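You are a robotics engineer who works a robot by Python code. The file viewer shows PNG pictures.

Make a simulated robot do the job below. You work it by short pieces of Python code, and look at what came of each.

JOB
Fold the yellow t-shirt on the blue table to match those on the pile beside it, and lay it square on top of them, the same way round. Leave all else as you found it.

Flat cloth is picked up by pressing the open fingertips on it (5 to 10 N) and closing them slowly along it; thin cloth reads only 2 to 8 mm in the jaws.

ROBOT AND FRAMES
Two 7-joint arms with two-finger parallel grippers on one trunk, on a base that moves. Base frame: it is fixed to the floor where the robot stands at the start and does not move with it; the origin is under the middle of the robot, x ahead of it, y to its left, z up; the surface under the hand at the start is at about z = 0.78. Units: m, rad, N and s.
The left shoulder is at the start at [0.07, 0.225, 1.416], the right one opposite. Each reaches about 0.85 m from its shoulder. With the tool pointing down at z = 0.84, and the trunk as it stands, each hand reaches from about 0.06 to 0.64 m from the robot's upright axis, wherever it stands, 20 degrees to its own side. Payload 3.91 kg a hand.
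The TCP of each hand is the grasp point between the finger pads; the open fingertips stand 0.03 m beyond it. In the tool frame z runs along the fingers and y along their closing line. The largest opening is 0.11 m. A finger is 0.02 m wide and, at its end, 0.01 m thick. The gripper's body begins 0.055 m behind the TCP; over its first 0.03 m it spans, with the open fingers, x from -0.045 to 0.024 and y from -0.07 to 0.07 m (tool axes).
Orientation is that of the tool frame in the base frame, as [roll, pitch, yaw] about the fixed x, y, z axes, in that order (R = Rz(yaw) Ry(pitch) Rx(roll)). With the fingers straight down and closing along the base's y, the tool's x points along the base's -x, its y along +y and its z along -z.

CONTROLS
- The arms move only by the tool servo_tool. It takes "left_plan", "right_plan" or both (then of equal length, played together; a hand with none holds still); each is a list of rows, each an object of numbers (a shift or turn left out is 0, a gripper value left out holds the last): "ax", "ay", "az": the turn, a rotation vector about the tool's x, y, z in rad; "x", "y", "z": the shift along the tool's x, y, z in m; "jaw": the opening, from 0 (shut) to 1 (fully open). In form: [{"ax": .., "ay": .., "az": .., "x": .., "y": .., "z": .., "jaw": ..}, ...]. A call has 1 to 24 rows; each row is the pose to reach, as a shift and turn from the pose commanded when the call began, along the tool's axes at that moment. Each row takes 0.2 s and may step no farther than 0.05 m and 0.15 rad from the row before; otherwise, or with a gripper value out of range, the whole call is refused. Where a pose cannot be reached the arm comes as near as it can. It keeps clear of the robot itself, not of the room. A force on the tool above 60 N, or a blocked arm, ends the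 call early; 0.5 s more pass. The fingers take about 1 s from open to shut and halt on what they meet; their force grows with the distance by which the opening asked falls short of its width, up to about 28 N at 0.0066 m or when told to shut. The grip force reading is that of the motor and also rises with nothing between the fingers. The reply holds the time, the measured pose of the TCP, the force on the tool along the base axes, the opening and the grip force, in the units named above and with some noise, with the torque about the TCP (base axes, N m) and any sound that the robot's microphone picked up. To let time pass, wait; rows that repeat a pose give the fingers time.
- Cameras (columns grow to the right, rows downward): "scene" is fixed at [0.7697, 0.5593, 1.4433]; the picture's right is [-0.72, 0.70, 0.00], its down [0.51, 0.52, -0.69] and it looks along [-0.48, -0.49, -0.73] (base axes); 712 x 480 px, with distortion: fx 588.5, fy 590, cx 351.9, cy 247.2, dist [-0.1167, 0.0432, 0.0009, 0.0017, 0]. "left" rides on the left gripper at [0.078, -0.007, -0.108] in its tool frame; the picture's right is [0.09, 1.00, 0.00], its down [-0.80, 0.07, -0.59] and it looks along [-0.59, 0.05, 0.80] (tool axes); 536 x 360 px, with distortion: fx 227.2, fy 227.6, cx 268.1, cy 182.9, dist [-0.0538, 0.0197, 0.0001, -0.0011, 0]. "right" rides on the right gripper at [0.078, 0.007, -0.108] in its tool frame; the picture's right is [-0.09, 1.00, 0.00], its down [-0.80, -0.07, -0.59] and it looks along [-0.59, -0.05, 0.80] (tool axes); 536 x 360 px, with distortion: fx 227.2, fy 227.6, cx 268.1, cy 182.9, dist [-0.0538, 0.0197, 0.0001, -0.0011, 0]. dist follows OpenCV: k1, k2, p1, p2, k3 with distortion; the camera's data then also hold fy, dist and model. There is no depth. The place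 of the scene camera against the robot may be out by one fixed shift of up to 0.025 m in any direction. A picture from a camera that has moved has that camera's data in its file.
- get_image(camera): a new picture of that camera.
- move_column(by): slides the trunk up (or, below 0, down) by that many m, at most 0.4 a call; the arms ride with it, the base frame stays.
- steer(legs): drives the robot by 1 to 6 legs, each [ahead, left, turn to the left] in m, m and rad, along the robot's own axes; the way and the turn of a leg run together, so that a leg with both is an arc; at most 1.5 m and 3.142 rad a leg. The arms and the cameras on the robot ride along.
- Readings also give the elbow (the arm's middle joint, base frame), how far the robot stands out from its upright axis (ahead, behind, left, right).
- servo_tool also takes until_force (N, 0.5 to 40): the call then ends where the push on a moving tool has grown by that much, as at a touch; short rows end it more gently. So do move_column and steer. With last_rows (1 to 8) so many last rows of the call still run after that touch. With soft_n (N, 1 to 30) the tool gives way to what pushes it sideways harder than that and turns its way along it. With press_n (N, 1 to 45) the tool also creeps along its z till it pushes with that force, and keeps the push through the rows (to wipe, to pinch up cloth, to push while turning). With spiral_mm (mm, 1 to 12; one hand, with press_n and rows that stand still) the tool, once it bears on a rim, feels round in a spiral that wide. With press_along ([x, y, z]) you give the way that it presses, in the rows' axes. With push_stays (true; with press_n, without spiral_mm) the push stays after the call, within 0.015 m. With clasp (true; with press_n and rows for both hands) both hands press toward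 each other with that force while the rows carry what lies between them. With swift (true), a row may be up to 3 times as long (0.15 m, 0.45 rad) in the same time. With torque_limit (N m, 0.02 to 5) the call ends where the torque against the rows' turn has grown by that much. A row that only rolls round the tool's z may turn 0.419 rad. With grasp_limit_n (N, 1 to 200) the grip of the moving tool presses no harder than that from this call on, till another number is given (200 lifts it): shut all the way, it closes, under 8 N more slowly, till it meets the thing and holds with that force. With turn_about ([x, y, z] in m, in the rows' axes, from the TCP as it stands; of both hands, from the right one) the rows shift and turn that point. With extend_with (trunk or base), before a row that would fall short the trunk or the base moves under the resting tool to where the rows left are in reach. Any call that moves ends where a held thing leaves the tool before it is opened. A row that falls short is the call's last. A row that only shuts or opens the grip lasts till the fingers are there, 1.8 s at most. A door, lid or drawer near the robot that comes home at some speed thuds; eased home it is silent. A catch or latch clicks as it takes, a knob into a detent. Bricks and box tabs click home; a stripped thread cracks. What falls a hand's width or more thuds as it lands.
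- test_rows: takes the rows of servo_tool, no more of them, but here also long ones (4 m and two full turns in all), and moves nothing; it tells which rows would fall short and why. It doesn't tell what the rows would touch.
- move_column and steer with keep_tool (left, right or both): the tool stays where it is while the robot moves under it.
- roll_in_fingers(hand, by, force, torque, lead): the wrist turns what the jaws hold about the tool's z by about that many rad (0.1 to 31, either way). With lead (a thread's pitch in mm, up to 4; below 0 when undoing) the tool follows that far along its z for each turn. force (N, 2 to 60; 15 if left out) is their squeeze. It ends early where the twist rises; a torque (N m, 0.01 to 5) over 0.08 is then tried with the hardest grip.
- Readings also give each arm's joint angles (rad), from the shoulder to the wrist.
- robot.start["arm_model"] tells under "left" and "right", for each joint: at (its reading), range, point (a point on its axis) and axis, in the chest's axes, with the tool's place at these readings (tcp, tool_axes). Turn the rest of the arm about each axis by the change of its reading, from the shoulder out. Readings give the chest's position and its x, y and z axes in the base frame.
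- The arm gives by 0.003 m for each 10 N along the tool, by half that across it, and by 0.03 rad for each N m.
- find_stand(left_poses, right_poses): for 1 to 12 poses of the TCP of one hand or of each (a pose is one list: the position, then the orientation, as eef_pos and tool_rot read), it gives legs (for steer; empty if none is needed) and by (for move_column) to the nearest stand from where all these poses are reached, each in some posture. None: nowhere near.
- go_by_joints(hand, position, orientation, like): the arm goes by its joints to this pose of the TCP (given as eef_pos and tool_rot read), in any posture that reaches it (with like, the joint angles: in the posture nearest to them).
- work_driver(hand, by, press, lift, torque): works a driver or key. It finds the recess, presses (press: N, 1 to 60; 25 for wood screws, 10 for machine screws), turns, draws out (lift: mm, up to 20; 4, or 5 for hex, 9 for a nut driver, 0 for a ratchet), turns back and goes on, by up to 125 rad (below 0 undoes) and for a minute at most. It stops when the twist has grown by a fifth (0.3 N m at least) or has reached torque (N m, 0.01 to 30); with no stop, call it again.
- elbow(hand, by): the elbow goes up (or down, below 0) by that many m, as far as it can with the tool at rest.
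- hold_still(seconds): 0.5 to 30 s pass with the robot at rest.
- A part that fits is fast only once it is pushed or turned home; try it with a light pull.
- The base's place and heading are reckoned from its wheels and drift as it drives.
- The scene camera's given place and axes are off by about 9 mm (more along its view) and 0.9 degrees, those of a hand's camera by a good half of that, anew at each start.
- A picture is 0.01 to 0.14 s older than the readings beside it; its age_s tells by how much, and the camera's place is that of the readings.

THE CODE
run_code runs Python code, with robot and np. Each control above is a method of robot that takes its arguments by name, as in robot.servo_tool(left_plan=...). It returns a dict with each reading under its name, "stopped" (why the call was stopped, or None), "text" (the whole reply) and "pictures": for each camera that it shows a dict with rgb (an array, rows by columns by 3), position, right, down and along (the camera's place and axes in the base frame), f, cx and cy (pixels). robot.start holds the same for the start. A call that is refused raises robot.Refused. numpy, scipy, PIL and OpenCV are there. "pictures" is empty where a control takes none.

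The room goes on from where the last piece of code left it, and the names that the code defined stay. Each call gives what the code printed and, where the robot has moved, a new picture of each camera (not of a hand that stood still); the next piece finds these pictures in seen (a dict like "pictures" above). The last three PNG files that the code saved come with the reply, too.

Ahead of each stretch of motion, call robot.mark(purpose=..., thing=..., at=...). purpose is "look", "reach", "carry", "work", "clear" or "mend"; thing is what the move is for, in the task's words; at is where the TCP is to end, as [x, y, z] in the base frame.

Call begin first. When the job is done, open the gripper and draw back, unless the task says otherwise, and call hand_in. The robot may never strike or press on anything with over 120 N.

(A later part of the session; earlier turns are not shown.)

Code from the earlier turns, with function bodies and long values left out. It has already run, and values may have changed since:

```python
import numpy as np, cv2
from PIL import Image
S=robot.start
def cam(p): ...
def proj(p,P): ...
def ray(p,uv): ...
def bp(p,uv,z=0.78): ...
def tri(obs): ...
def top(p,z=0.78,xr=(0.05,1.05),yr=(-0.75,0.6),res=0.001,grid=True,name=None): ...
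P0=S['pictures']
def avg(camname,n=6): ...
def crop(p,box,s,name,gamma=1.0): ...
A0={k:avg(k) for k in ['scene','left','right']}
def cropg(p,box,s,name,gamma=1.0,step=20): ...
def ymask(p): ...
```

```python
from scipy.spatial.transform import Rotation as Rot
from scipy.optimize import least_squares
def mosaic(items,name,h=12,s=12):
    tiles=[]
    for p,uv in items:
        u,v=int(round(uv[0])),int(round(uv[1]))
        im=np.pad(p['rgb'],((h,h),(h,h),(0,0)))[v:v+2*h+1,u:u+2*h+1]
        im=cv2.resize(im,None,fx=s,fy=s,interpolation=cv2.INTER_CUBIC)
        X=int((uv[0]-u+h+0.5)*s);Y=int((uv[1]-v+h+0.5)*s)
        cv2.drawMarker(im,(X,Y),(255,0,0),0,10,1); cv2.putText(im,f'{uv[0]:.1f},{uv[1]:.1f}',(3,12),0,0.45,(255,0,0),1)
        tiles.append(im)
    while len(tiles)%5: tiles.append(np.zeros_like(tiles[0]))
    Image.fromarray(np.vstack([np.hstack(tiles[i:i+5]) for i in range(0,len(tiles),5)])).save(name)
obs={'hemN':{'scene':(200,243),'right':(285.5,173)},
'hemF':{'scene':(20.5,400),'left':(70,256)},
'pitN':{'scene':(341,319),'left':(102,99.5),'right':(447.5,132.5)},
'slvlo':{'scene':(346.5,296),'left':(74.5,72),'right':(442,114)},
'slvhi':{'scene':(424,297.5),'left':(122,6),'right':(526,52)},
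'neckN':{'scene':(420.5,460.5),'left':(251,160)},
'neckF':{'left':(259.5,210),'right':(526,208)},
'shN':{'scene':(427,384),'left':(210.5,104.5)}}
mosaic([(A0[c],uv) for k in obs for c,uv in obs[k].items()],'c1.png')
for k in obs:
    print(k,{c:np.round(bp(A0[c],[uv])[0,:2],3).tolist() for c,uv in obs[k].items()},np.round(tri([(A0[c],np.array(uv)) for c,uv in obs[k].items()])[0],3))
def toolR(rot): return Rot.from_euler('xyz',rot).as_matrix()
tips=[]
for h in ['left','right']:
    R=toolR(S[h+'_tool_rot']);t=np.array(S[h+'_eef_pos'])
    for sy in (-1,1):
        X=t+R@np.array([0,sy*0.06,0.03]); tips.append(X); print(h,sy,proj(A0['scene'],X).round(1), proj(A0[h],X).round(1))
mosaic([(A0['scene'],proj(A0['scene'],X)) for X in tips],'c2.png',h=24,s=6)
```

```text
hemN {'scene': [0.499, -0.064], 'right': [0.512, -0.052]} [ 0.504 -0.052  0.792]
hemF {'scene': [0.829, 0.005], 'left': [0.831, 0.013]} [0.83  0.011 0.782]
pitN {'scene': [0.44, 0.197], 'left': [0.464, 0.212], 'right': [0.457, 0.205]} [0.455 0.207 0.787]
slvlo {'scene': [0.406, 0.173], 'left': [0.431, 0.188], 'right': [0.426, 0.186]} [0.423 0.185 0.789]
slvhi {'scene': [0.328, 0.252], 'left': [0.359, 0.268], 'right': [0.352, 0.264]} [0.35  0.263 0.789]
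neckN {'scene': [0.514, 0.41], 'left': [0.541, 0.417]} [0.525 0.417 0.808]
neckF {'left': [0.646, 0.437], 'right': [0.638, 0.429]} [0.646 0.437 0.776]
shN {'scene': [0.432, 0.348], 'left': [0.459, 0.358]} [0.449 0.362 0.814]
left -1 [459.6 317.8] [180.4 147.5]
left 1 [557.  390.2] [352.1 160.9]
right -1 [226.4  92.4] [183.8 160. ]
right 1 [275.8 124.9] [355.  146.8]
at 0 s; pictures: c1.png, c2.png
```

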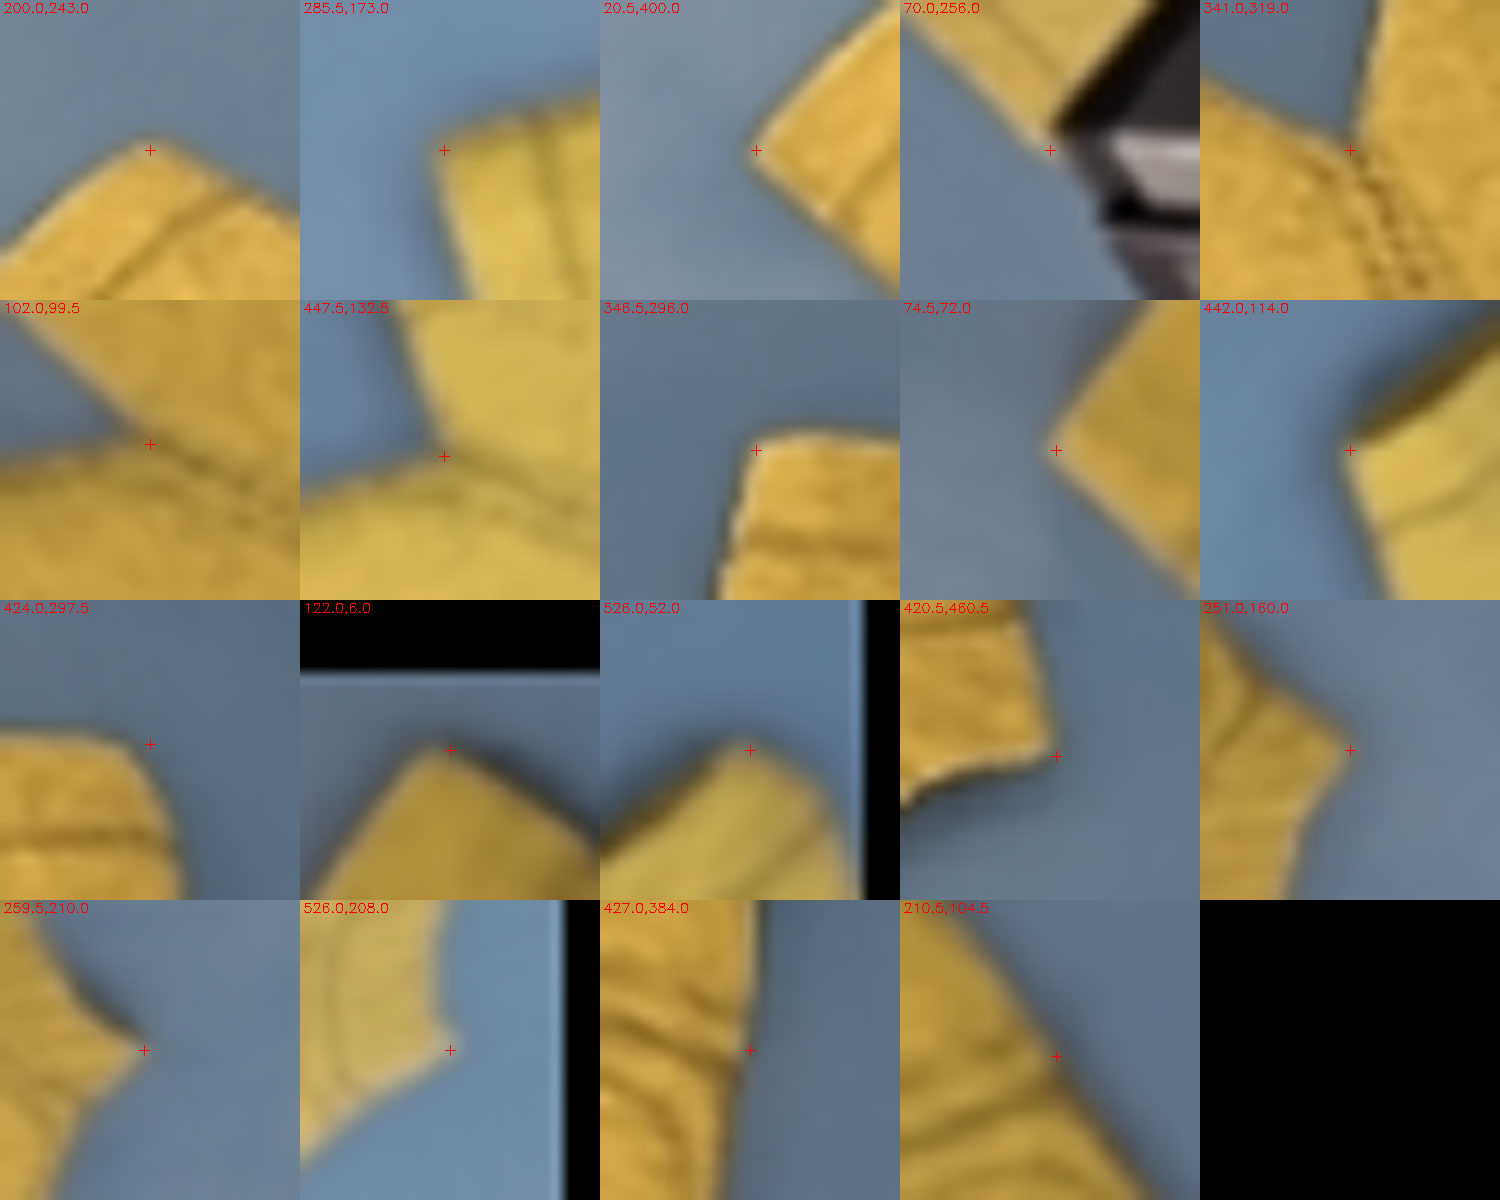

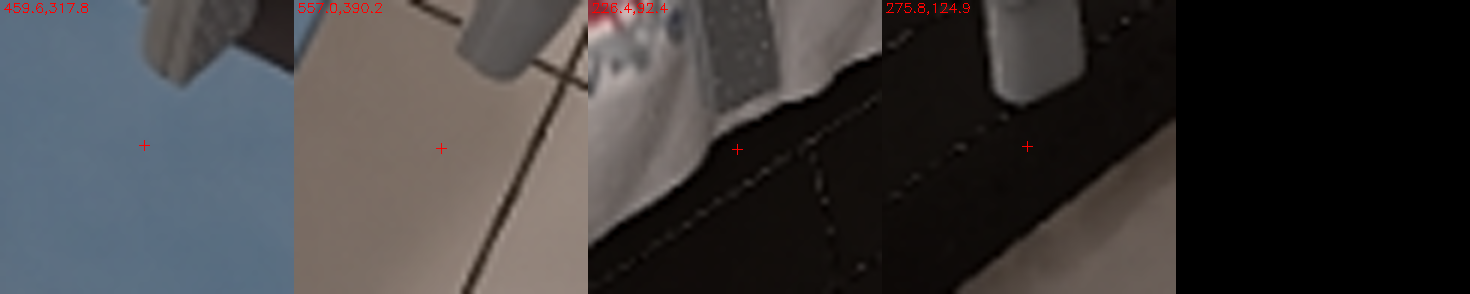

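```python
obs={'hemN':{'scene':(200,242),'right':(284.5,172.5)},
'hemF':{'scene':(20.2,400)},
'pitN':{'scene':(341,319),'left':(101,99.2),'right':(447.5,132.5)},
'slvlo':{'scene':(346,295),'left':(73.8,72),'right':(441.8,114)},
'slvhi':{'scene':(422,297.3),'left':(121,5.5),'right':(525.5,51.5)},
'neckN':{'scene':(420.3,460.3),'left':(251,159.7)},
'neckF':{'left':(259.5,210),'right':(526.5,207.7)},
'shN':{'scene':(426.3,384.5),'left':(210.7,105)}}
tipobs=[(466.8,303.3),(567.7,373.9),(226.4,83.7),(278,114)]
CORR={k:np.zeros(6) for k in A0}
def corr(p,c):
    # c: shift (cam axes), rotation (cam axes)
    q=dict(p); R=np.array([p['right'],p['down'],p['along']],float)
    q['position']=np.array(p['position'])+c[:3]@R
    R2=Rot.from_rotvec(c[3:]).as_matrix().T@R
    q['right'],q['down'],q['along']=R2
    return q
names=list(obs)
def res(x):
    C={k:x[6*i:6*i+6] for i,k in enumerate(['scene','left','right'])}; zt=x[18]; pts=x[19:].reshape(-1,2)
    Q={k:corr(A0[k],C[k]) for k in C}; r=[]
    for n,pt in zip(names,pts):
        for c,uv in obs[n].items(): r+=list((proj(Q[c],[pt[0],pt[1],zt])-uv)/0.6)
    for X,uv in zip(tips,tipobs): r+=list((proj(Q['scene'],X)-uv)/1.5)
    r+=list(C['scene']/np.array([.016]*3+[.009]*3))
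    for k in ['left','right']: r+=list(C[k]/np.array([.003]*3+[.006]*3))
    r.append((zt-0.784)/0.006)
    return np.array(r)
x0=np.r_[np.zeros(18),0.784,np.concatenate([bp(A0[list(obs[n])[-1]],[list(obs[n].values())[-1]])[0,:2] for n in names])]
sol=least_squares(res,x0); x=sol.x
print(sol.cost,x[:19].round(4)); print(res(x).round(1))
CORR={k:x[6*i:6*i+6] for i,k in enumerate(['scene','left','right'])}
PT={n:p for n,p in zip(names,x[19:].reshape(-1,2))}; print(PT)
Q0={k:corr(A0[k],CORR[k]) for k in A0}
d=PT['hemF']-PT['hemN']; print(np.linalg.norm(d),np.arctan2(d[1],d[0]))
d=PT['pitN']-PT['hemN']; print(np.linalg.norm(d),np.arctan2(d[1],d[0])-np.pi/2)
d=(PT['neckN']+PT['neckF']-PT['hemN']-PT['hemF'])/2; print(np.linalg.norm(d),np.arctan2(d[1],d[0])-np.pi/2)
```

```text
11.4650355927269 [-8.900e-03  9.100e-03  4.200e-03 -7.500e-03  3.900e-03  1.640e-02
 -2.900e-03 -1.100e-03 -4.300e-03  4.900e-03 -2.800e-03 -3.800e-03
  2.000e-04  1.200e-03  7.000e-04 -5.500e-03  5.400e-03  5.000e-04
  7.843e-01]
[-0.1 -0.4  0.3  0.1  0.   0.  -0.3 -0.8 -0.2  0.3  1.   0.4  0.2  1.3
  0.5 -0.3 -1.5 -1.   0.9  0.6 -0.8 -0.   0.   0.4 -0.5 -0.3  0.8 -0.1
 -0.4  0.1  0.4  0.2 -0.   0.1 -0.  -0.   0.4 -0.1 -0.3 -0.4  0.1 -0.5
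 -0.5  0.2 -0.6  0.6  0.3 -0.8  0.4  1.8 -1.  -0.4 -1.4  0.8 -0.5 -0.6
  0.1  0.4  0.2 -0.9  0.9  0.1  0.1]
{'hemN': array([ 0.51197839, -0.05101402]), 'hemF': array([0.83694091, 0.01089384]), 'pitN': array([0.45926666, 0.20633954]), 'slvlo': array([0.42679968, 0.18351431]), 'slvhi': array([0.35406177, 0.26191402]), 'neckN': array([0.53470486, 0.41317504]), 'neckF': array([0.63931643, 0.43235638]), 'shN': array([0.45503893, 0.35453025])}
0.3308069185244179 0.18825189486101276
0.2626963661615038 0.20202799194458199
0.4513779151432213 0.19497079835622677
at 0 s; pictures: none, as the robot has not moved
```

```python
TH=0.193
RT=Rot.from_euler('z',TH).as_matrix()
def T2B(p): return np.asarray(p,float)@RT.T
def B2T(p): return np.asarray(p,float)@RT
def topT(p,z=0.784,xr=(0.3,1.0),yr=(-0.55,0.42),res=0.0007,name=None,gs=0.05,gamma=1.0):
    xs=np.arange(xr[1],xr[0],-res); ys=np.arange(yr[1],yr[0],-res)
    X,Y=np.meshgrid(xs,ys,indexing='ij')
    uv=proj(p,T2B(np.stack([X,Y,np.full_like(X,z)],-1))).astype(np.float32)
    src=p['rgb'] if gamma==1 else (255*(p['rgb']/255.)**gamma).astype(np.uint8)
    im=cv2.remap(src,uv[...,0],uv[...,1],cv2.INTER_CUBIC)
    if gs:
        ov=im.copy()
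        for x in np.arange(np.ceil(xr[0]/gs)*gs,xr[1],gs):
            r=int(round((xr[1]-x)/res)); cv2.line(ov,(0,r),(im.shape[1],r),(255,255,255),1)
            for q in (im,ov): cv2.putText(q,f'{x:.2f}',(2,r-2),0,0.42,(255,0,0),1)
        for y in np.arange(np.ceil(yr[0]/gs)*gs,yr[1],gs):
            r=int(round((yr[1]-y)/res)); cv2.line(ov,(r,0),(r,im.shape[0]),(255,255,255),1)
            for q in (im,ov): cv2.putText(q,f'{y:.2f}',(r+2,12),0,0.42,(255,0,0),1)
        im=cv2.addWeighted(im,0.78,ov,0.22,0)
    if name: Image.fromarray(im).save(name)
    return im
for n in PT: print(n,B2T([*PT[n],0]).round(3))
topT(Q0['scene'],name='c1.png');topT(Q0['scene'],z=0.815,xr=(0.5,0.9),yr=(-0.55,-0.15),res=0.0005,name='c2.png');topT(Q0['left'],name='c3.png')
for nm,uv in dict(botcorner=(83,277),topHem=(85,263),topSh=(78,259),neckL=(75,241),neckR=(36,218),shR=(9,215)).items():
    print(nm,[B2T(bp(Q0['scene'],[uv],z)[0]).round(3)[:2].tolist() for z in (0.785,0.80,0.815,0.83)])
for nm,uv in dict(botfar=(34.5,265.5),topfar=(27,271.5),e=(0,278)).items():
    print(nm,[B2T(bp(Q0['left'],[uv],z)[0]).round(3)[:2].tolist() for z in (0.785,0.80,0.815,0.83)])
print(B2T([0.33,0.38,0]),B2T([0.475,-0.39,0]))
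```

```text
hemN [ 0.493 -0.148  0.   ]
hemF [ 0.823 -0.15   0.   ]
pitN [0.49  0.114 0.   ]
slvlo [0.454 0.098 0.   ]
slvhi [0.398 0.189 0.   ]
neckN [0.604 0.303 0.   ]
neckF [0.71  0.302 0.   ]
shN [0.515 0.261 0.   ]
botcorner [[0.644, -0.245], [0.649, -0.231], [0.654, -0.216], [0.659, -0.201]]
topHem [[0.624, -0.266], [0.63, -0.25], [0.635, -0.235], [0.641, -0.22]]
topSh [[0.625, -0.282], [0.631, -0.266], [0.636, -0.25], [0.642, -0.235]]
neckL [[0.603, -0.317], [0.609, -0.301], [0.616, -0.284], [0.622, -0.268]]
neckR [[0.607, -0.418], [0.613, -0.399], [0.619, -0.381], [0.625, -0.362]]
shR [[0.629, -0.465], [0.635, -0.445], [0.64, -0.425], [0.646, -0.406]]
botfar [[0.838, -0.257], [0.818, -0.227], [0.798, -0.198], [0.778, -0.168]]
topfar [[0.86, -0.294], [0.839, -0.263], [0.818, -0.231], [0.796, -0.199]]
e [[0.88, -0.383], [0.858, -0.347], [0.835, -0.311], [0.813, -0.275]]
[0.39675851 0.30964929 0.        ] [ 0.39137721 -0.47386589  0.        ]
at 0 s; pictures: c1.png, c2.png, c3.png
```

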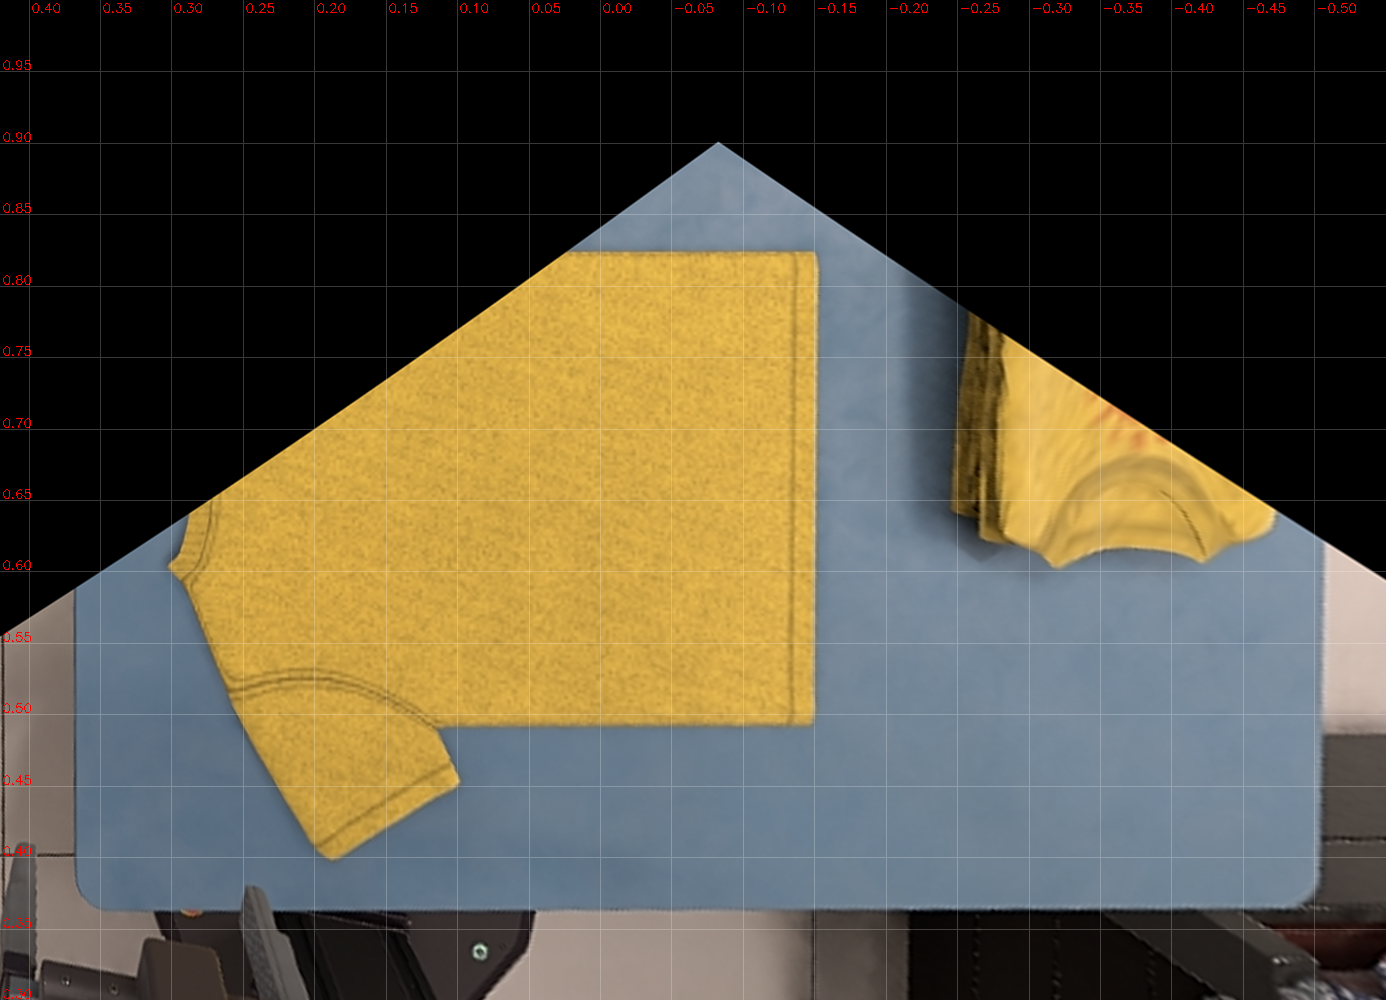

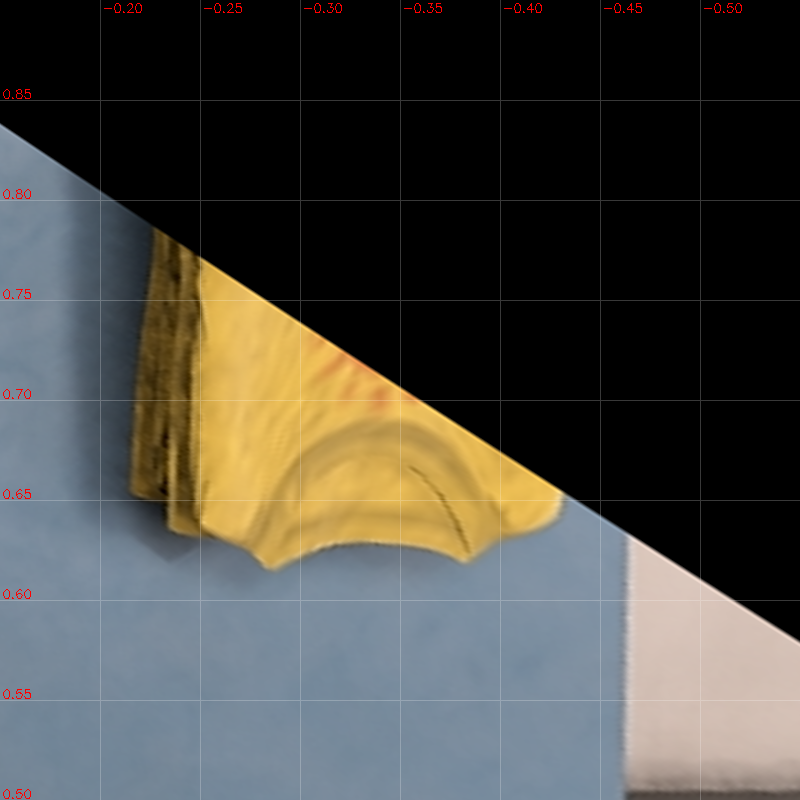

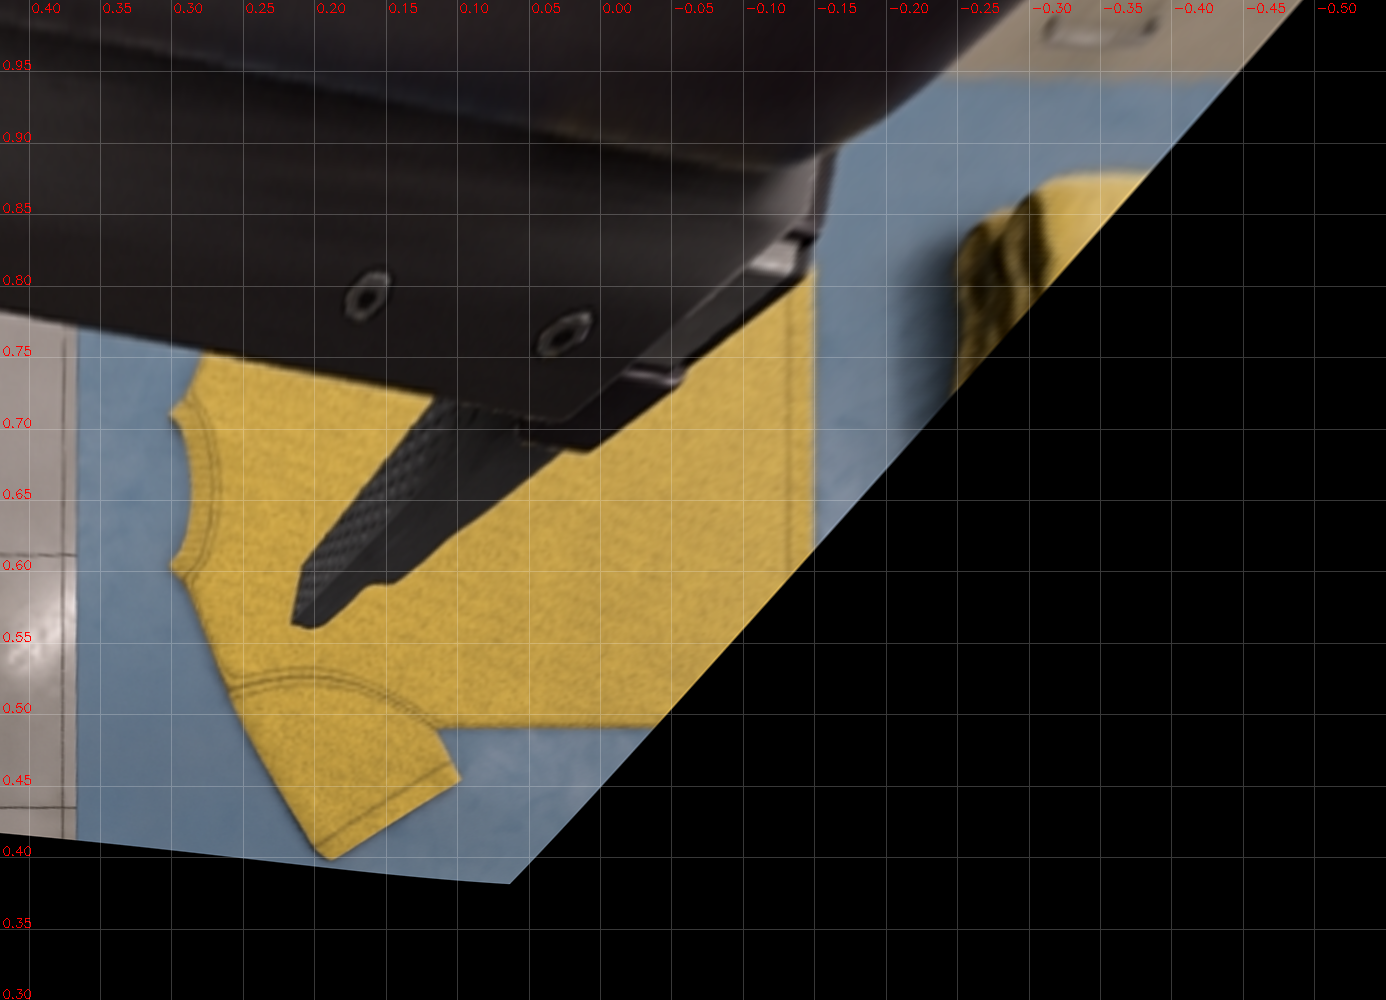

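```python
# column front from the two rail ends (symmetric about y=0)
def f(x): return np.r_[proj(Q0['scene'],[x[0],-x[1],x[2]])-(442.7,113.5),proj(Q0['scene'],[x[0],x[1],x[2]])-(466.5,126)]
s=least_squares(f,[0,0.03,0.8]);print('rails',s.x,s.fun)
AM=S['arm_model']
def fk(h,q):
    m=AM[h]; R=np.eye(3); t=np.zeros(3); pts=[]
    for i in range(7):
        p=np.array(m['point'][i]);a=np.array(m['axis'][i]);a=a/np.linalg.norm(a)
        pts.append(R@p+t)
        Ri=Rot.from_rotvec(a*(q[i]-m['at'][i])).as_matrix()
        t=R@(p-Ri@p)+t; R=R@Ri
    return R@np.array(m['tcp'])+t, R@np.array(m['tool_axes']).T, np.array(pts)
R0=np.diag([-1.,1,-1])
def ori(yaw,ta=0,tb=0):
    # table-frame orientation: yaw about vertical, then fingers leaned toward +a by ta and toward +b by tb
    return Rot.from_rotvec([tb,-ta,0]).as_matrix()@Rot.from_euler('z',yaw).as_matrix()@R0
def ik(h,p,R,stand,zc,q0=None):
    Rb=Rot.from_euler('z',stand[2]).as_matrix()
    pc=Rb.T@(np.array(p)-[stand[0],stand[1],zc]);Rc=Rb.T@R
    rg=np.array(AM[h]['range']); 
    if q0 is None: q0=np.array(AM[h]['at'])
    def r(q):
        t,Rr,_=fk(h,q); return np.r_[(t-pc)*100,Rot.from_matrix(Rr@Rc.T).as_rotvec()*20,0.05*(q[:6]-q0[:6])]
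    s=least_squares(r,np.clip(q0,rg[:,0]+.06,rg[:,1]-.06),bounds=(rg[:,0]+.05,rg[:,1]-.05))
    return s.x,np.linalg.norm(s.fun[:3])/100,np.linalg.norm(s.fun[3:6])/20
hp=np.pi/2
for stand in [(0.22,-0.05,0),(0.25,-0.12,0)]:
  for zc in (1.416,1.33,1.25):
    print(stand,zc)
    for nm,h,p,R in [('nearslv','left',(0.44,0.15,0.81),ori(-hp)),('nearslv end','left',(0.67,0.15,0.82),ori(-hp,-0.6)),('nearhem','right',(0.51,-0.13,0.81),ori(hp)),('nearhem end','right',(0.63,-0.13,0.82),ori(hp,-0.6)),
                     ('farslv','left',(0.88,0.15,0.81),ori(-hp)),('farhem','right',(0.81,-0.13,0.81),ori(hp))]:
        q,e1,e2=ik(h,p,R,stand,zc); print('  ',nm,q.round(2),round(e1,3),round(e2,3))
```

```text
rails [-0.05739345  0.03025429  0.7499211 ] [-0.02529298  0.04880091  0.02480588 -0.04753503]
(0.22, -0.05, 0) 1.416
   nearslv [-0.65  0.02 -0.1   1.8   0.1  -1.15 -1.58] 0.0 0.0
   nearslv end [ 0.7  -0.04 -0.01  0.26  0.   -1.56 -1.54] 0.0 0.0
   nearhem [-0.26  0.16 -0.56  1.58  0.01 -1.28 -1.01] 0.0 0.0
   nearhem end [ 0.49 -0.21 -0.11  0.55  0.01 -1.65 -1.35] 0.0 0.0
   farslv [ 0.86 -0.03 -0.02  0.12  0.   -0.84 -1.53] 0.043 0.146
   farhem [ 0.82 -0.2  -0.19  0.12 -0.   -0.91 -1.3 ] 0.016 0.056
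(0.22, -0.05, 0) 1.33
   nearslv [-0.75  0.12 -0.1   2.1  -0.08 -1.35 -1.34] 0.0 0.0
   nearslv end [ 0.43 -0.03 -0.02  0.94 -0.   -1.96 -1.53] 0.004 0.01
   nearhem [-0.32  0.2  -0.55  1.88 -0.01 -1.51 -0.98] 0.0 0.0
   nearhem end [ 0.31 -0.2  -0.15  1.04  0.   -1.96 -1.32] 0.005 0.018
   farslv [ 0.99 -0.03 -0.02  0.12  0.   -1.07 -1.53] 0.011 0.046
   farhem [ 0.64 -0.16 -0.22  0.67 -0.02 -1.33 -1.28] 0.0 0.0
(0.22, -0.05, 0) 1.25
   nearslv [-0.81  0.06 -0.05  2.35 -0.16 -1.55 -1.33] 0.0 0.0
   nearslv end [ 0.31 -0.03 -0.03  1.27 -0.   -1.96 -1.53] 0.045 0.224
   nearhem [-0.32  0.2  -0.54  2.1  -0.02 -1.73 -0.98] 0.0 0.0
   nearhem end [ 0.18 -0.19 -0.19  1.39  0.   -1.96 -1.3 ] 0.04 0.234
   farslv [ 0.86 -0.03 -0.02  0.57  0.02 -1.43 -1.55] 0.0 0.0
   farhem [ 0.57 -0.15 -0.23  1.    0.02 -1.59 -1.32] 0.0 0.0
(0.25, -0.12, 0) 1.416
   nearslv [-0.67 -0.27  0.29  1.83  0.05 -1.11 -2.01] 0.0 0.0
   nearslv end [ 0.45  0.06  0.04  0.64 -0.02 -1.7  -1.62] 0.0 0.0
   nearhem [-0.17  0.16 -0.82  1.52  0.04 -1.29 -0.78] 0.0 0.0
   nearhem end [ 0.44 -0.3  -0.17  0.55  0.01 -1.63 -1.23] 0.0 0.0
   farslv [ 0.85  0.06  0.06  0.12  0.   -0.88 -1.65] 0.027 0.096
   farhem [ 0.79 -0.3  -0.29  0.12 -0.   -0.91 -1.16] 0.013 0.047
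(0.25, -0.12, 0) 1.33
   nearslv [-0.81 -0.26  0.25  2.14 -0.02 -1.3  -1.91] 0.0 0.0
   nearslv end [ 0.3   0.06  0.05  1.1  -0.   -1.96 -1.65] 0.012 0.042
   nearhem [-0.2   0.22 -0.81  1.82 -0.06 -1.52 -0.68] 0.0 0.0
   nearhem end [ 0.26 -0.29 -0.26  1.06  0.05 -1.96 -1.23] 0.0 0.0
   farslv [ 0.83  0.05  0.07  0.39  0.04 -1.22 -1.69] 0.0 0.0
   farhem [ 0.59 -0.24 -0.34  0.72 -0.01 -1.35 -1.15] 0.0 0.0
(0.25, -0.12, 0) 1.25
   nearslv [-0.88 -0.29  0.24  2.4  -0.03 -1.48 -1.91] 0.0 0.0
   nearslv end [ 0.15  0.06  0.06  1.47 -0.   -1.96 -1.66] 0.043 0.268
   nearhem [-0.22  0.19 -0.77  2.04 -0.12 -1.75 -0.66] 0.0 0.0
   nearhem end [ 0.13 -0.28 -0.3   1.39  0.   -1.96 -1.16] 0.036 0.206
   farslv [ 0.69  0.05  0.06  0.85  0.   -1.54 -1.65] 0.0 0.0
   farhem [ 0.53 -0.22 -0.36  1.03  0.01 -1.6  -1.17] 0.0 0.0
at 0 s; pictures: none, as the robot has not moved
```

```python
LAST=dict(S)
def upd(r):
    global LAST
    LAST.update({k:v for k,v in r.items() if k not in('pictures',)})
    return r
def leg_to(a,b,hd):
    x,y,h=LAST['robot x, y, heading']; tgt=T2B([a,b,0])[:2]; dh=hd+TH-h
    d=tgt-[x,y]; ang=h+dh/2; c,s=np.cos(ang),np.sin(ang)
    v=np.array([c*d[0]+s*d[1],-s*d[0]+c*d[1]])/np.sinc(dh/2/np.pi)
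    return [float(v[0]),float(v[1]),float(dh)]
leg=leg_to(0.25,-0.12,0);print(leg)
robot.mark(purpose='reach',thing='yellow t-shirt',at=T2B([0.62,-0.19,0.995]).tolist())
r=upd(robot.steer(legs=[leg]));print(r['text'])
print(B2T([*r['robot x, y, heading'][:2],0]))
```

```text
[0.25936035900839527, -0.09401890329433395, 0.191]
time_s: 2.8
left_eef_pos: [0.6122, 0.4391, 0.9792]
left_tool_rot: [3.142, -0.002, -2.955]
left_contact_force: [-0.1, -0.5, -1.2]
left_torque: [-0.06, 0.11, 0.32]
left_grip_width: 0.1102
left_grip_force: 0.1
left_joint angles: [0.115, 0.072, 0.508, 1.628, 0.038, -1.765, -0.55]
left_elbow: [0.338, 0.206, 1.121]
right_eef_pos: [0.6409, -0.0678, 0.9956]
right_tool_rot: [-3.14, -0.003, -2.955]
right_contact_force: [-0.8, -1.3, 0.7]
right_torque: [0.05, -0.13, 0.2]
right_grip_width: 0.1102
right_grip_force: 0.1
right_joint angles: [-0.117, 0.063, -0.482, 1.957, 0.005, -1.824, 0.48]
right_elbow: [0.361, -0.289, 1.116]
trunk travel left (down, up): [-0.911, 0.029]
robot x, y, heading: [0.2667, -0.0685, 0.187]
stands out: [0.49, 0.26, 0.5, 0.3]
chest position: [0.2697, -0.0664, 1.4158]
chest axes: [[0.9826, 0.1857, -0.003], [-0.1857, 0.9826, -0.0009], [0.0028, 0.0014, 1.0]]
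[ 0.24860967 -0.11838232  0.        ]
at 3 s; pictures: scene, right, left
```

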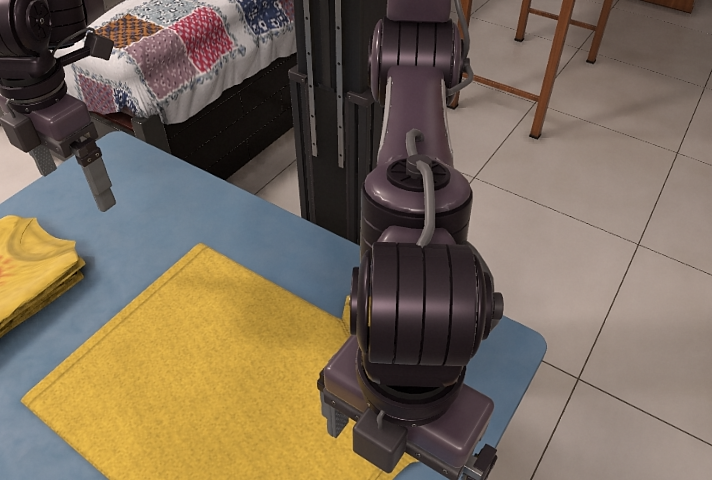

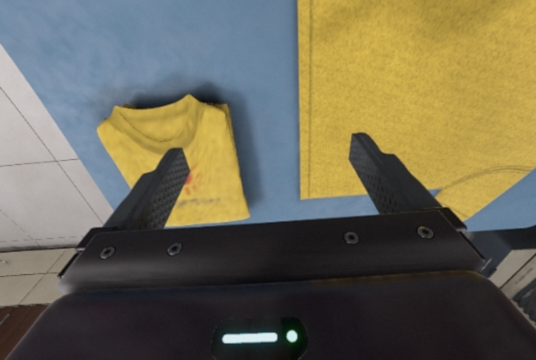

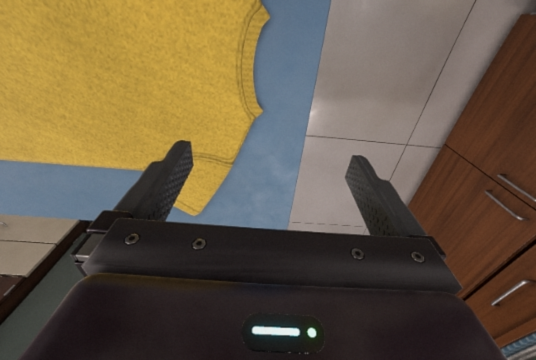

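```python
A1={k:avg(k) for k in ['scene','left','right']}
Q1={k:corr(A1[k],CORR[k]) for k in A1}
topT(Q1['right'],name='c1.png',xr=(0.45,1.0));topT(Q1['left'],name='c2.png',xr=(0.5,1.0),yr=(-0.2,0.42))
cropg(A1['right'],(80,70,280,240),6,'c3.png',0.8,step=10)
```

```text
at 3 s; pictures: c1.png, c2.png, c3.png
```

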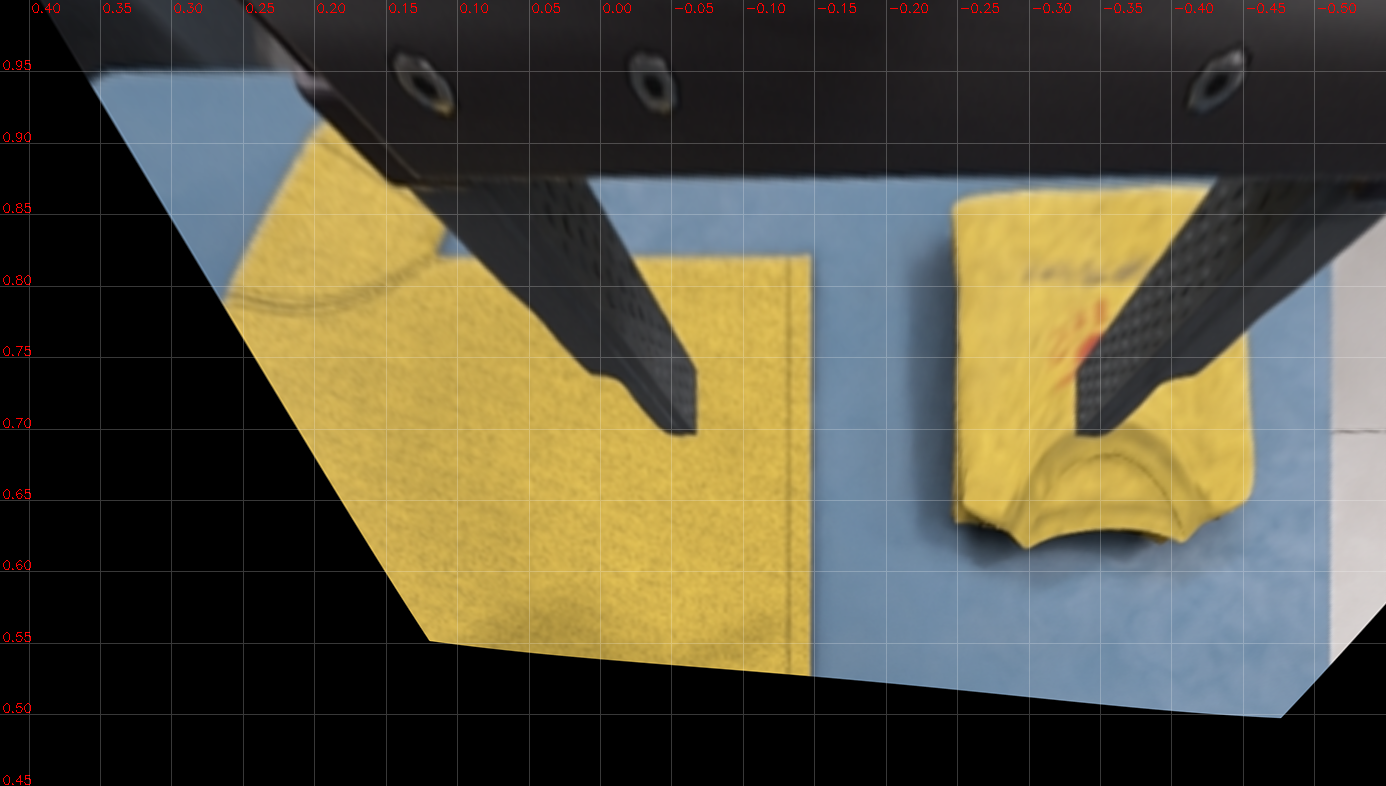

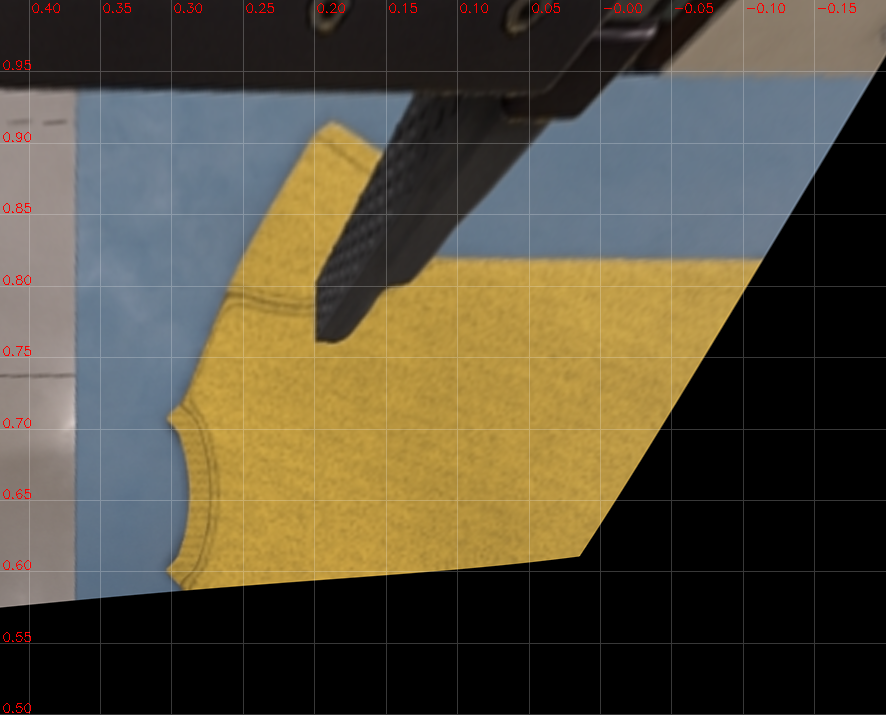

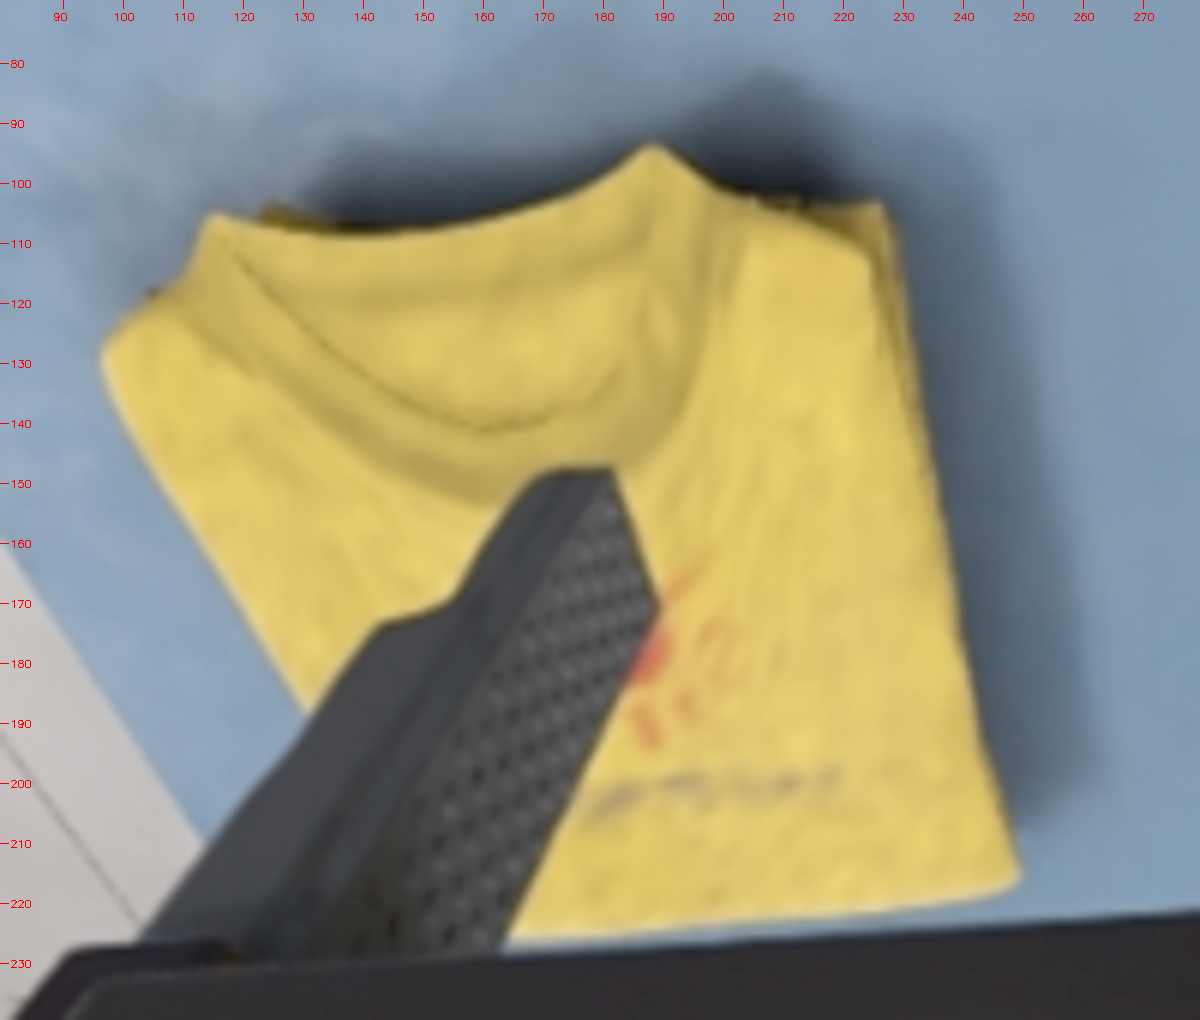

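```python
for nm,o in dict(neckL=[(Q0['scene'],(75,240.5)),(Q1['right'],(188.5,93.5))],neckR=[(Q0['scene'],(35.3,217.5)),(Q1['right'],(114.5,105))],
  hemL=[(Q0['scene'],(85,263)),(Q1['right'],(227,103.3))],shL=[(Q0['scene'],(77.5,259)),(Q1['right'],(224,112))],shR=[(Q0['scene'],(8,214.5)),(Q1['right'],(96.5,128))],
  farL=[(Q0['left'],(26.5,272)),(Q1['right'],(249.5,217))]).items():
    X,e=tri([(p,np.array(u)) for p,u in o]);print(nm,B2T(X).round(3),e)
topT(Q1['right'],z=0.812,xr=(0.55,0.9),yr=(-0.52,-0.17),res=0.0004,name='c1.png')
```

```text
neckL [ 0.611 -0.29   0.809] [array([1.2, 0.1]), array([-0.7,  1.2])]
neckR [ 0.615 -0.393  0.806] [array([0.4, 0.1]), array([-0.3,  0.4])]
hemL [ 0.63  -0.245  0.804] [array([ 1.2, -0. ]), array([-0.7,  1.2])]
shL [ 0.637 -0.248  0.817] [array([0.9, 0. ]), array([-0.5,  0.9])]
shR [ 0.64  -0.428  0.815] [array([0.3, 0.2]), array([-0.3,  0.3])]
farL [ 0.827 -0.241  0.813] [array([0.1, 1.1]), array([-0.3, -1.3])]
at 3 s; pictures: c1.png
```

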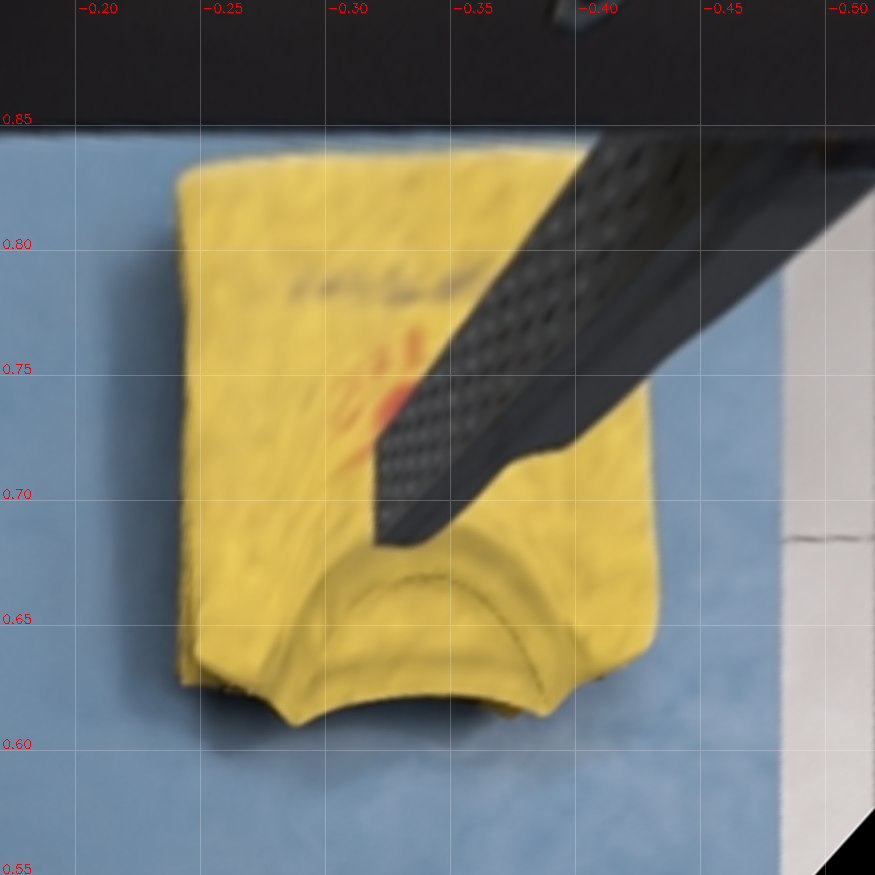

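```python
from scipy.spatial.transform import Slerp
ZT=0.781
def pose(h):
    return B2T(LAST[h+'_eef_pos']), RT.T@toolR(LAST[h+'_tool_rot'])
def tip(h):
    p,R=pose(h); return p+0.03*R[:,2]
def rows(h,path):
    # path: list of (fingertip position, R, opening or None) in the table frame
    p0,R0_=pose(h); out=[]
    for t,R,w in path:
        p=np.asarray(t,float)-0.03*R[:,2]
        d=R0_.T@(p-p0); rv=Rot.from_matrix(R0_.T@R).as_rotvec()
        row=dict(x=float(d[0]),y=float(d[1]),z=float(d[2]),ax=float(rv[0]),ay=float(rv[1]),az=float(rv[2]))
        if w is not None: row['jaw']=float(np.clip(w/0.11,0,1))
        out.append(row)
    return out
def steps(rw):
    P=np.array([[0,0,0]]+[[r['x'],r['y'],r['z']] for r in rw]); Rr=Rot.from_rotvec([[0,0,0]]+[[r['ax'],r['ay'],r['az']] for r in rw])
    return round(np.linalg.norm(np.diff(P,axis=0),axis=1).max(),4), round((Rr[:-1].inv()*Rr[1:]).magnitude().max(),3)
def ease(n,k=0.6):
    t=np.arange(1,n+1)/n; return (1-k)*t+k*(0.5-0.5*np.cos(np.pi*t))
def bez(pts,s):
    pts=[np.asarray(p,float) for p in pts]
    while len(pts)>1: pts=[(1-s)*a+s*b for a,b in zip(pts[:-1],pts[1:])]
    return pts[0]
def glide(h,pts,R1,w1,n,k=0.6):
    t0=tip(h); R0_=pose(h)[1]; w0=LAST[h+'_grip_width']
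    sl=Slerp([0,1],Rot.from_matrix([R0_,R1]))
    return [(bez([t0]+list(pts),s),sl(min(s,1)).as_matrix(),w1) for s in ease(n,k)]
def state():
    for h in ('left','right'):
        p,R=pose(h); print(h,'tip',tip(h).round(4),'z',R[:,2].round(2),'x',R[:,0].round(2),'w',LAST[h+'_grip_width'],'gf',LAST[h+'_grip_force'],'F',LAST[h+'_contact_force'],'q',np.round(LAST[h+'_joint angles'],2).tolist())
    x,y,hd=LAST['robot x, y, heading'];print('base',B2T([x,y,0])[:2].round(3),round(hd-TH,3),'chest z',LAST['chest position'][2],'t',LAST['time_s'])
def plans(L,Rr):
    kw={}
    if L is not None: kw['left_plan']=rows('left',L)
    if Rr is not None: kw['right_plan']=rows('right',Rr)
    return kw
def test(L=None,Rr=None):
    kw=plans(L,Rr); print({k:steps(v) for k,v in kw.items()}); print(robot.test_rows(**kw)['text'])
def go(L=None,Rr=None,**k):
    r=upd(robot.servo_tool(**plans(L,Rr),**k)); print('stopped:',r['stopped']); 
    extra=[l for l in r['text'].split('\n') if not any(l.startswith(x) for x in ('left_','right_','time_s','trunk t','robot x','stands','chest'))]
    if extra: print(extra)
    state(); return r
def tcpB(t,R=None): return T2B(np.array(t)+([0,0,0.03] if R is None else -0.03*R[:,2])).tolist()
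W0=0.036
gL=np.array([0.432,0.176,0.80]); gR=np.array([0.490+0.005+W0/2,-0.131,0.80])
L=glide('left',[gL+[0,0,0.13],gL],ori(-hp),W0,15,0.5); Rr=glide('right',[gR+[0,0,0.13],gR],ori(hp),W0,15,0.5)
test(L,Rr)
```

```text
{'left_plan': (np.float64(0.0333), np.float64(0.134)), 'right_plan': (np.float64(0.0174), np.float64(0.135))}
left hand would fall short: row 9, 10, 11, 12, 13, 14, 15 (row 9: the arm would meet the robot's body; short by 0.025 m and 0.14 rad; another posture of the arm reaches the last pose; with extend_with the robot looks for a place from which the rows are in reach)
at 3 s; pictures: scene
```

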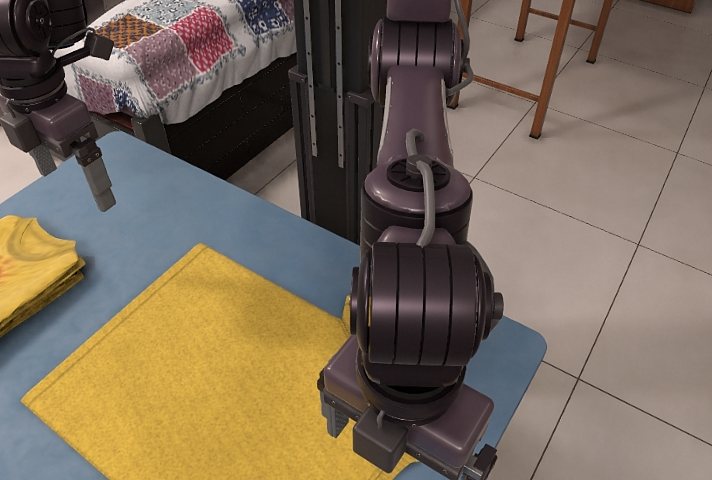

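```python
for nm,pts in dict(a=[[0.62,0.176,0.90],[0.45,0.176,0.86],gL],b=[[0.66,0.15,0.87],[0.5,0.12,0.85],gL],c=[[0.55,0.2,0.86],gL+[0,0,0.03],gL],d=[[0.6,0.1,0.88],[0.44,0.1,0.86],gL]).items():
    L=glide('left',pts,ori(-hp),W0,15,0.5); print(nm); test(L,Rr)
```

```text
a
{'left_plan': (np.float64(0.0321), np.float64(0.134)), 'right_plan': (np.float64(0.0174), np.float64(0.135))}
left hand would fall short: row 9, 10, 11, 12, 13, 14, 15 (row 9: the arm would meet the robot's body; short by 0.029 m and 0.14 rad; another posture of the arm reaches the last pose; with extend_with the robot looks for a place from which the rows are in reach)
b
{'left_plan': (np.float64(0.0316), np.float64(0.134)), 'right_plan': (np.float64(0.0174), np.float64(0.135))}
every row is in reach
c
{'left_plan': (np.float64(0.0348), np.float64(0.134)), 'right_plan': (np.float64(0.0174), np.float64(0.135))}
left hand would fall short: row 7, 8, 9, 10, 11, 12, 13, 14, 15 (row 7: the arm would meet the robot's body; short by 0.032 m and 0.14 rad; another posture of the arm reaches the last pose; with extend_with the robot looks for a place from which the rows are in reach)
d
{'left_plan': (np.float64(0.0376), np.float64(0.134)), 'right_plan': (np.float64(0.0174), np.float64(0.135))}
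every row is in reach
at 3 s; pictures: scene
```

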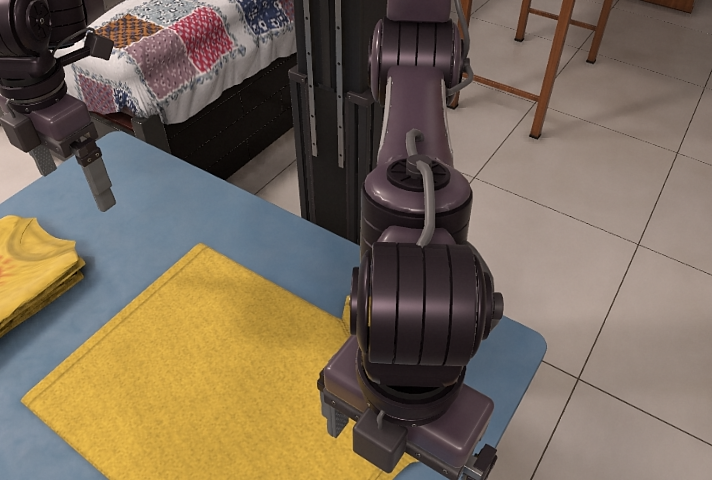

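```python
L=glide('left',[[0.66,0.15,0.87],[0.48,0.13,0.87],gL],ori(-hp),W0,15,0.5)
Lx=L+[([0.432,0.176,0.782],ori(-hp),None),([0.48,0.176,0.86],ori(-hp),None),([0.56,0.176,0.885],ori(-hp,-0.2),None),([0.64,0.176,0.85],ori(-hp,-0.5),None),([0.67,0.176,0.80],ori(-hp,-0.6),None),([0.71,0.176,0.83],ori(-hp,-0.6),None)]
Rx=Rr+[([0.513,-0.131,0.782],ori(hp),None),([0.53,-0.131,0.81],ori(hp),None),([0.56,-0.131,0.82],ori(hp,-0.2),None),([0.585,-0.131,0.81],ori(hp,-0.5),None),([0.595,-0.131,0.80],ori(hp,-0.6),None),([0.64,-0.131,0.83],ori(hp,-0.6),None)]
t=robot.test_rows(**plans(Lx,Rx))['text'];print(t)
if 'every row is in reach' in t:
    robot.mark(purpose='reach',thing='near sleeve and hem corner of the yellow t-shirt',at=tcpB(gL))
    r=go(L,Rr)
```

```text
right hand would fall short: row 19, 20, 21 (row 19: the arm would meet the robot's body; short by 0.024 m and 0.209 rad; another posture of the arm reaches the last pose; with extend_with the robot looks for a place from which the rows are in reach)
at 3 s; pictures: scene
```

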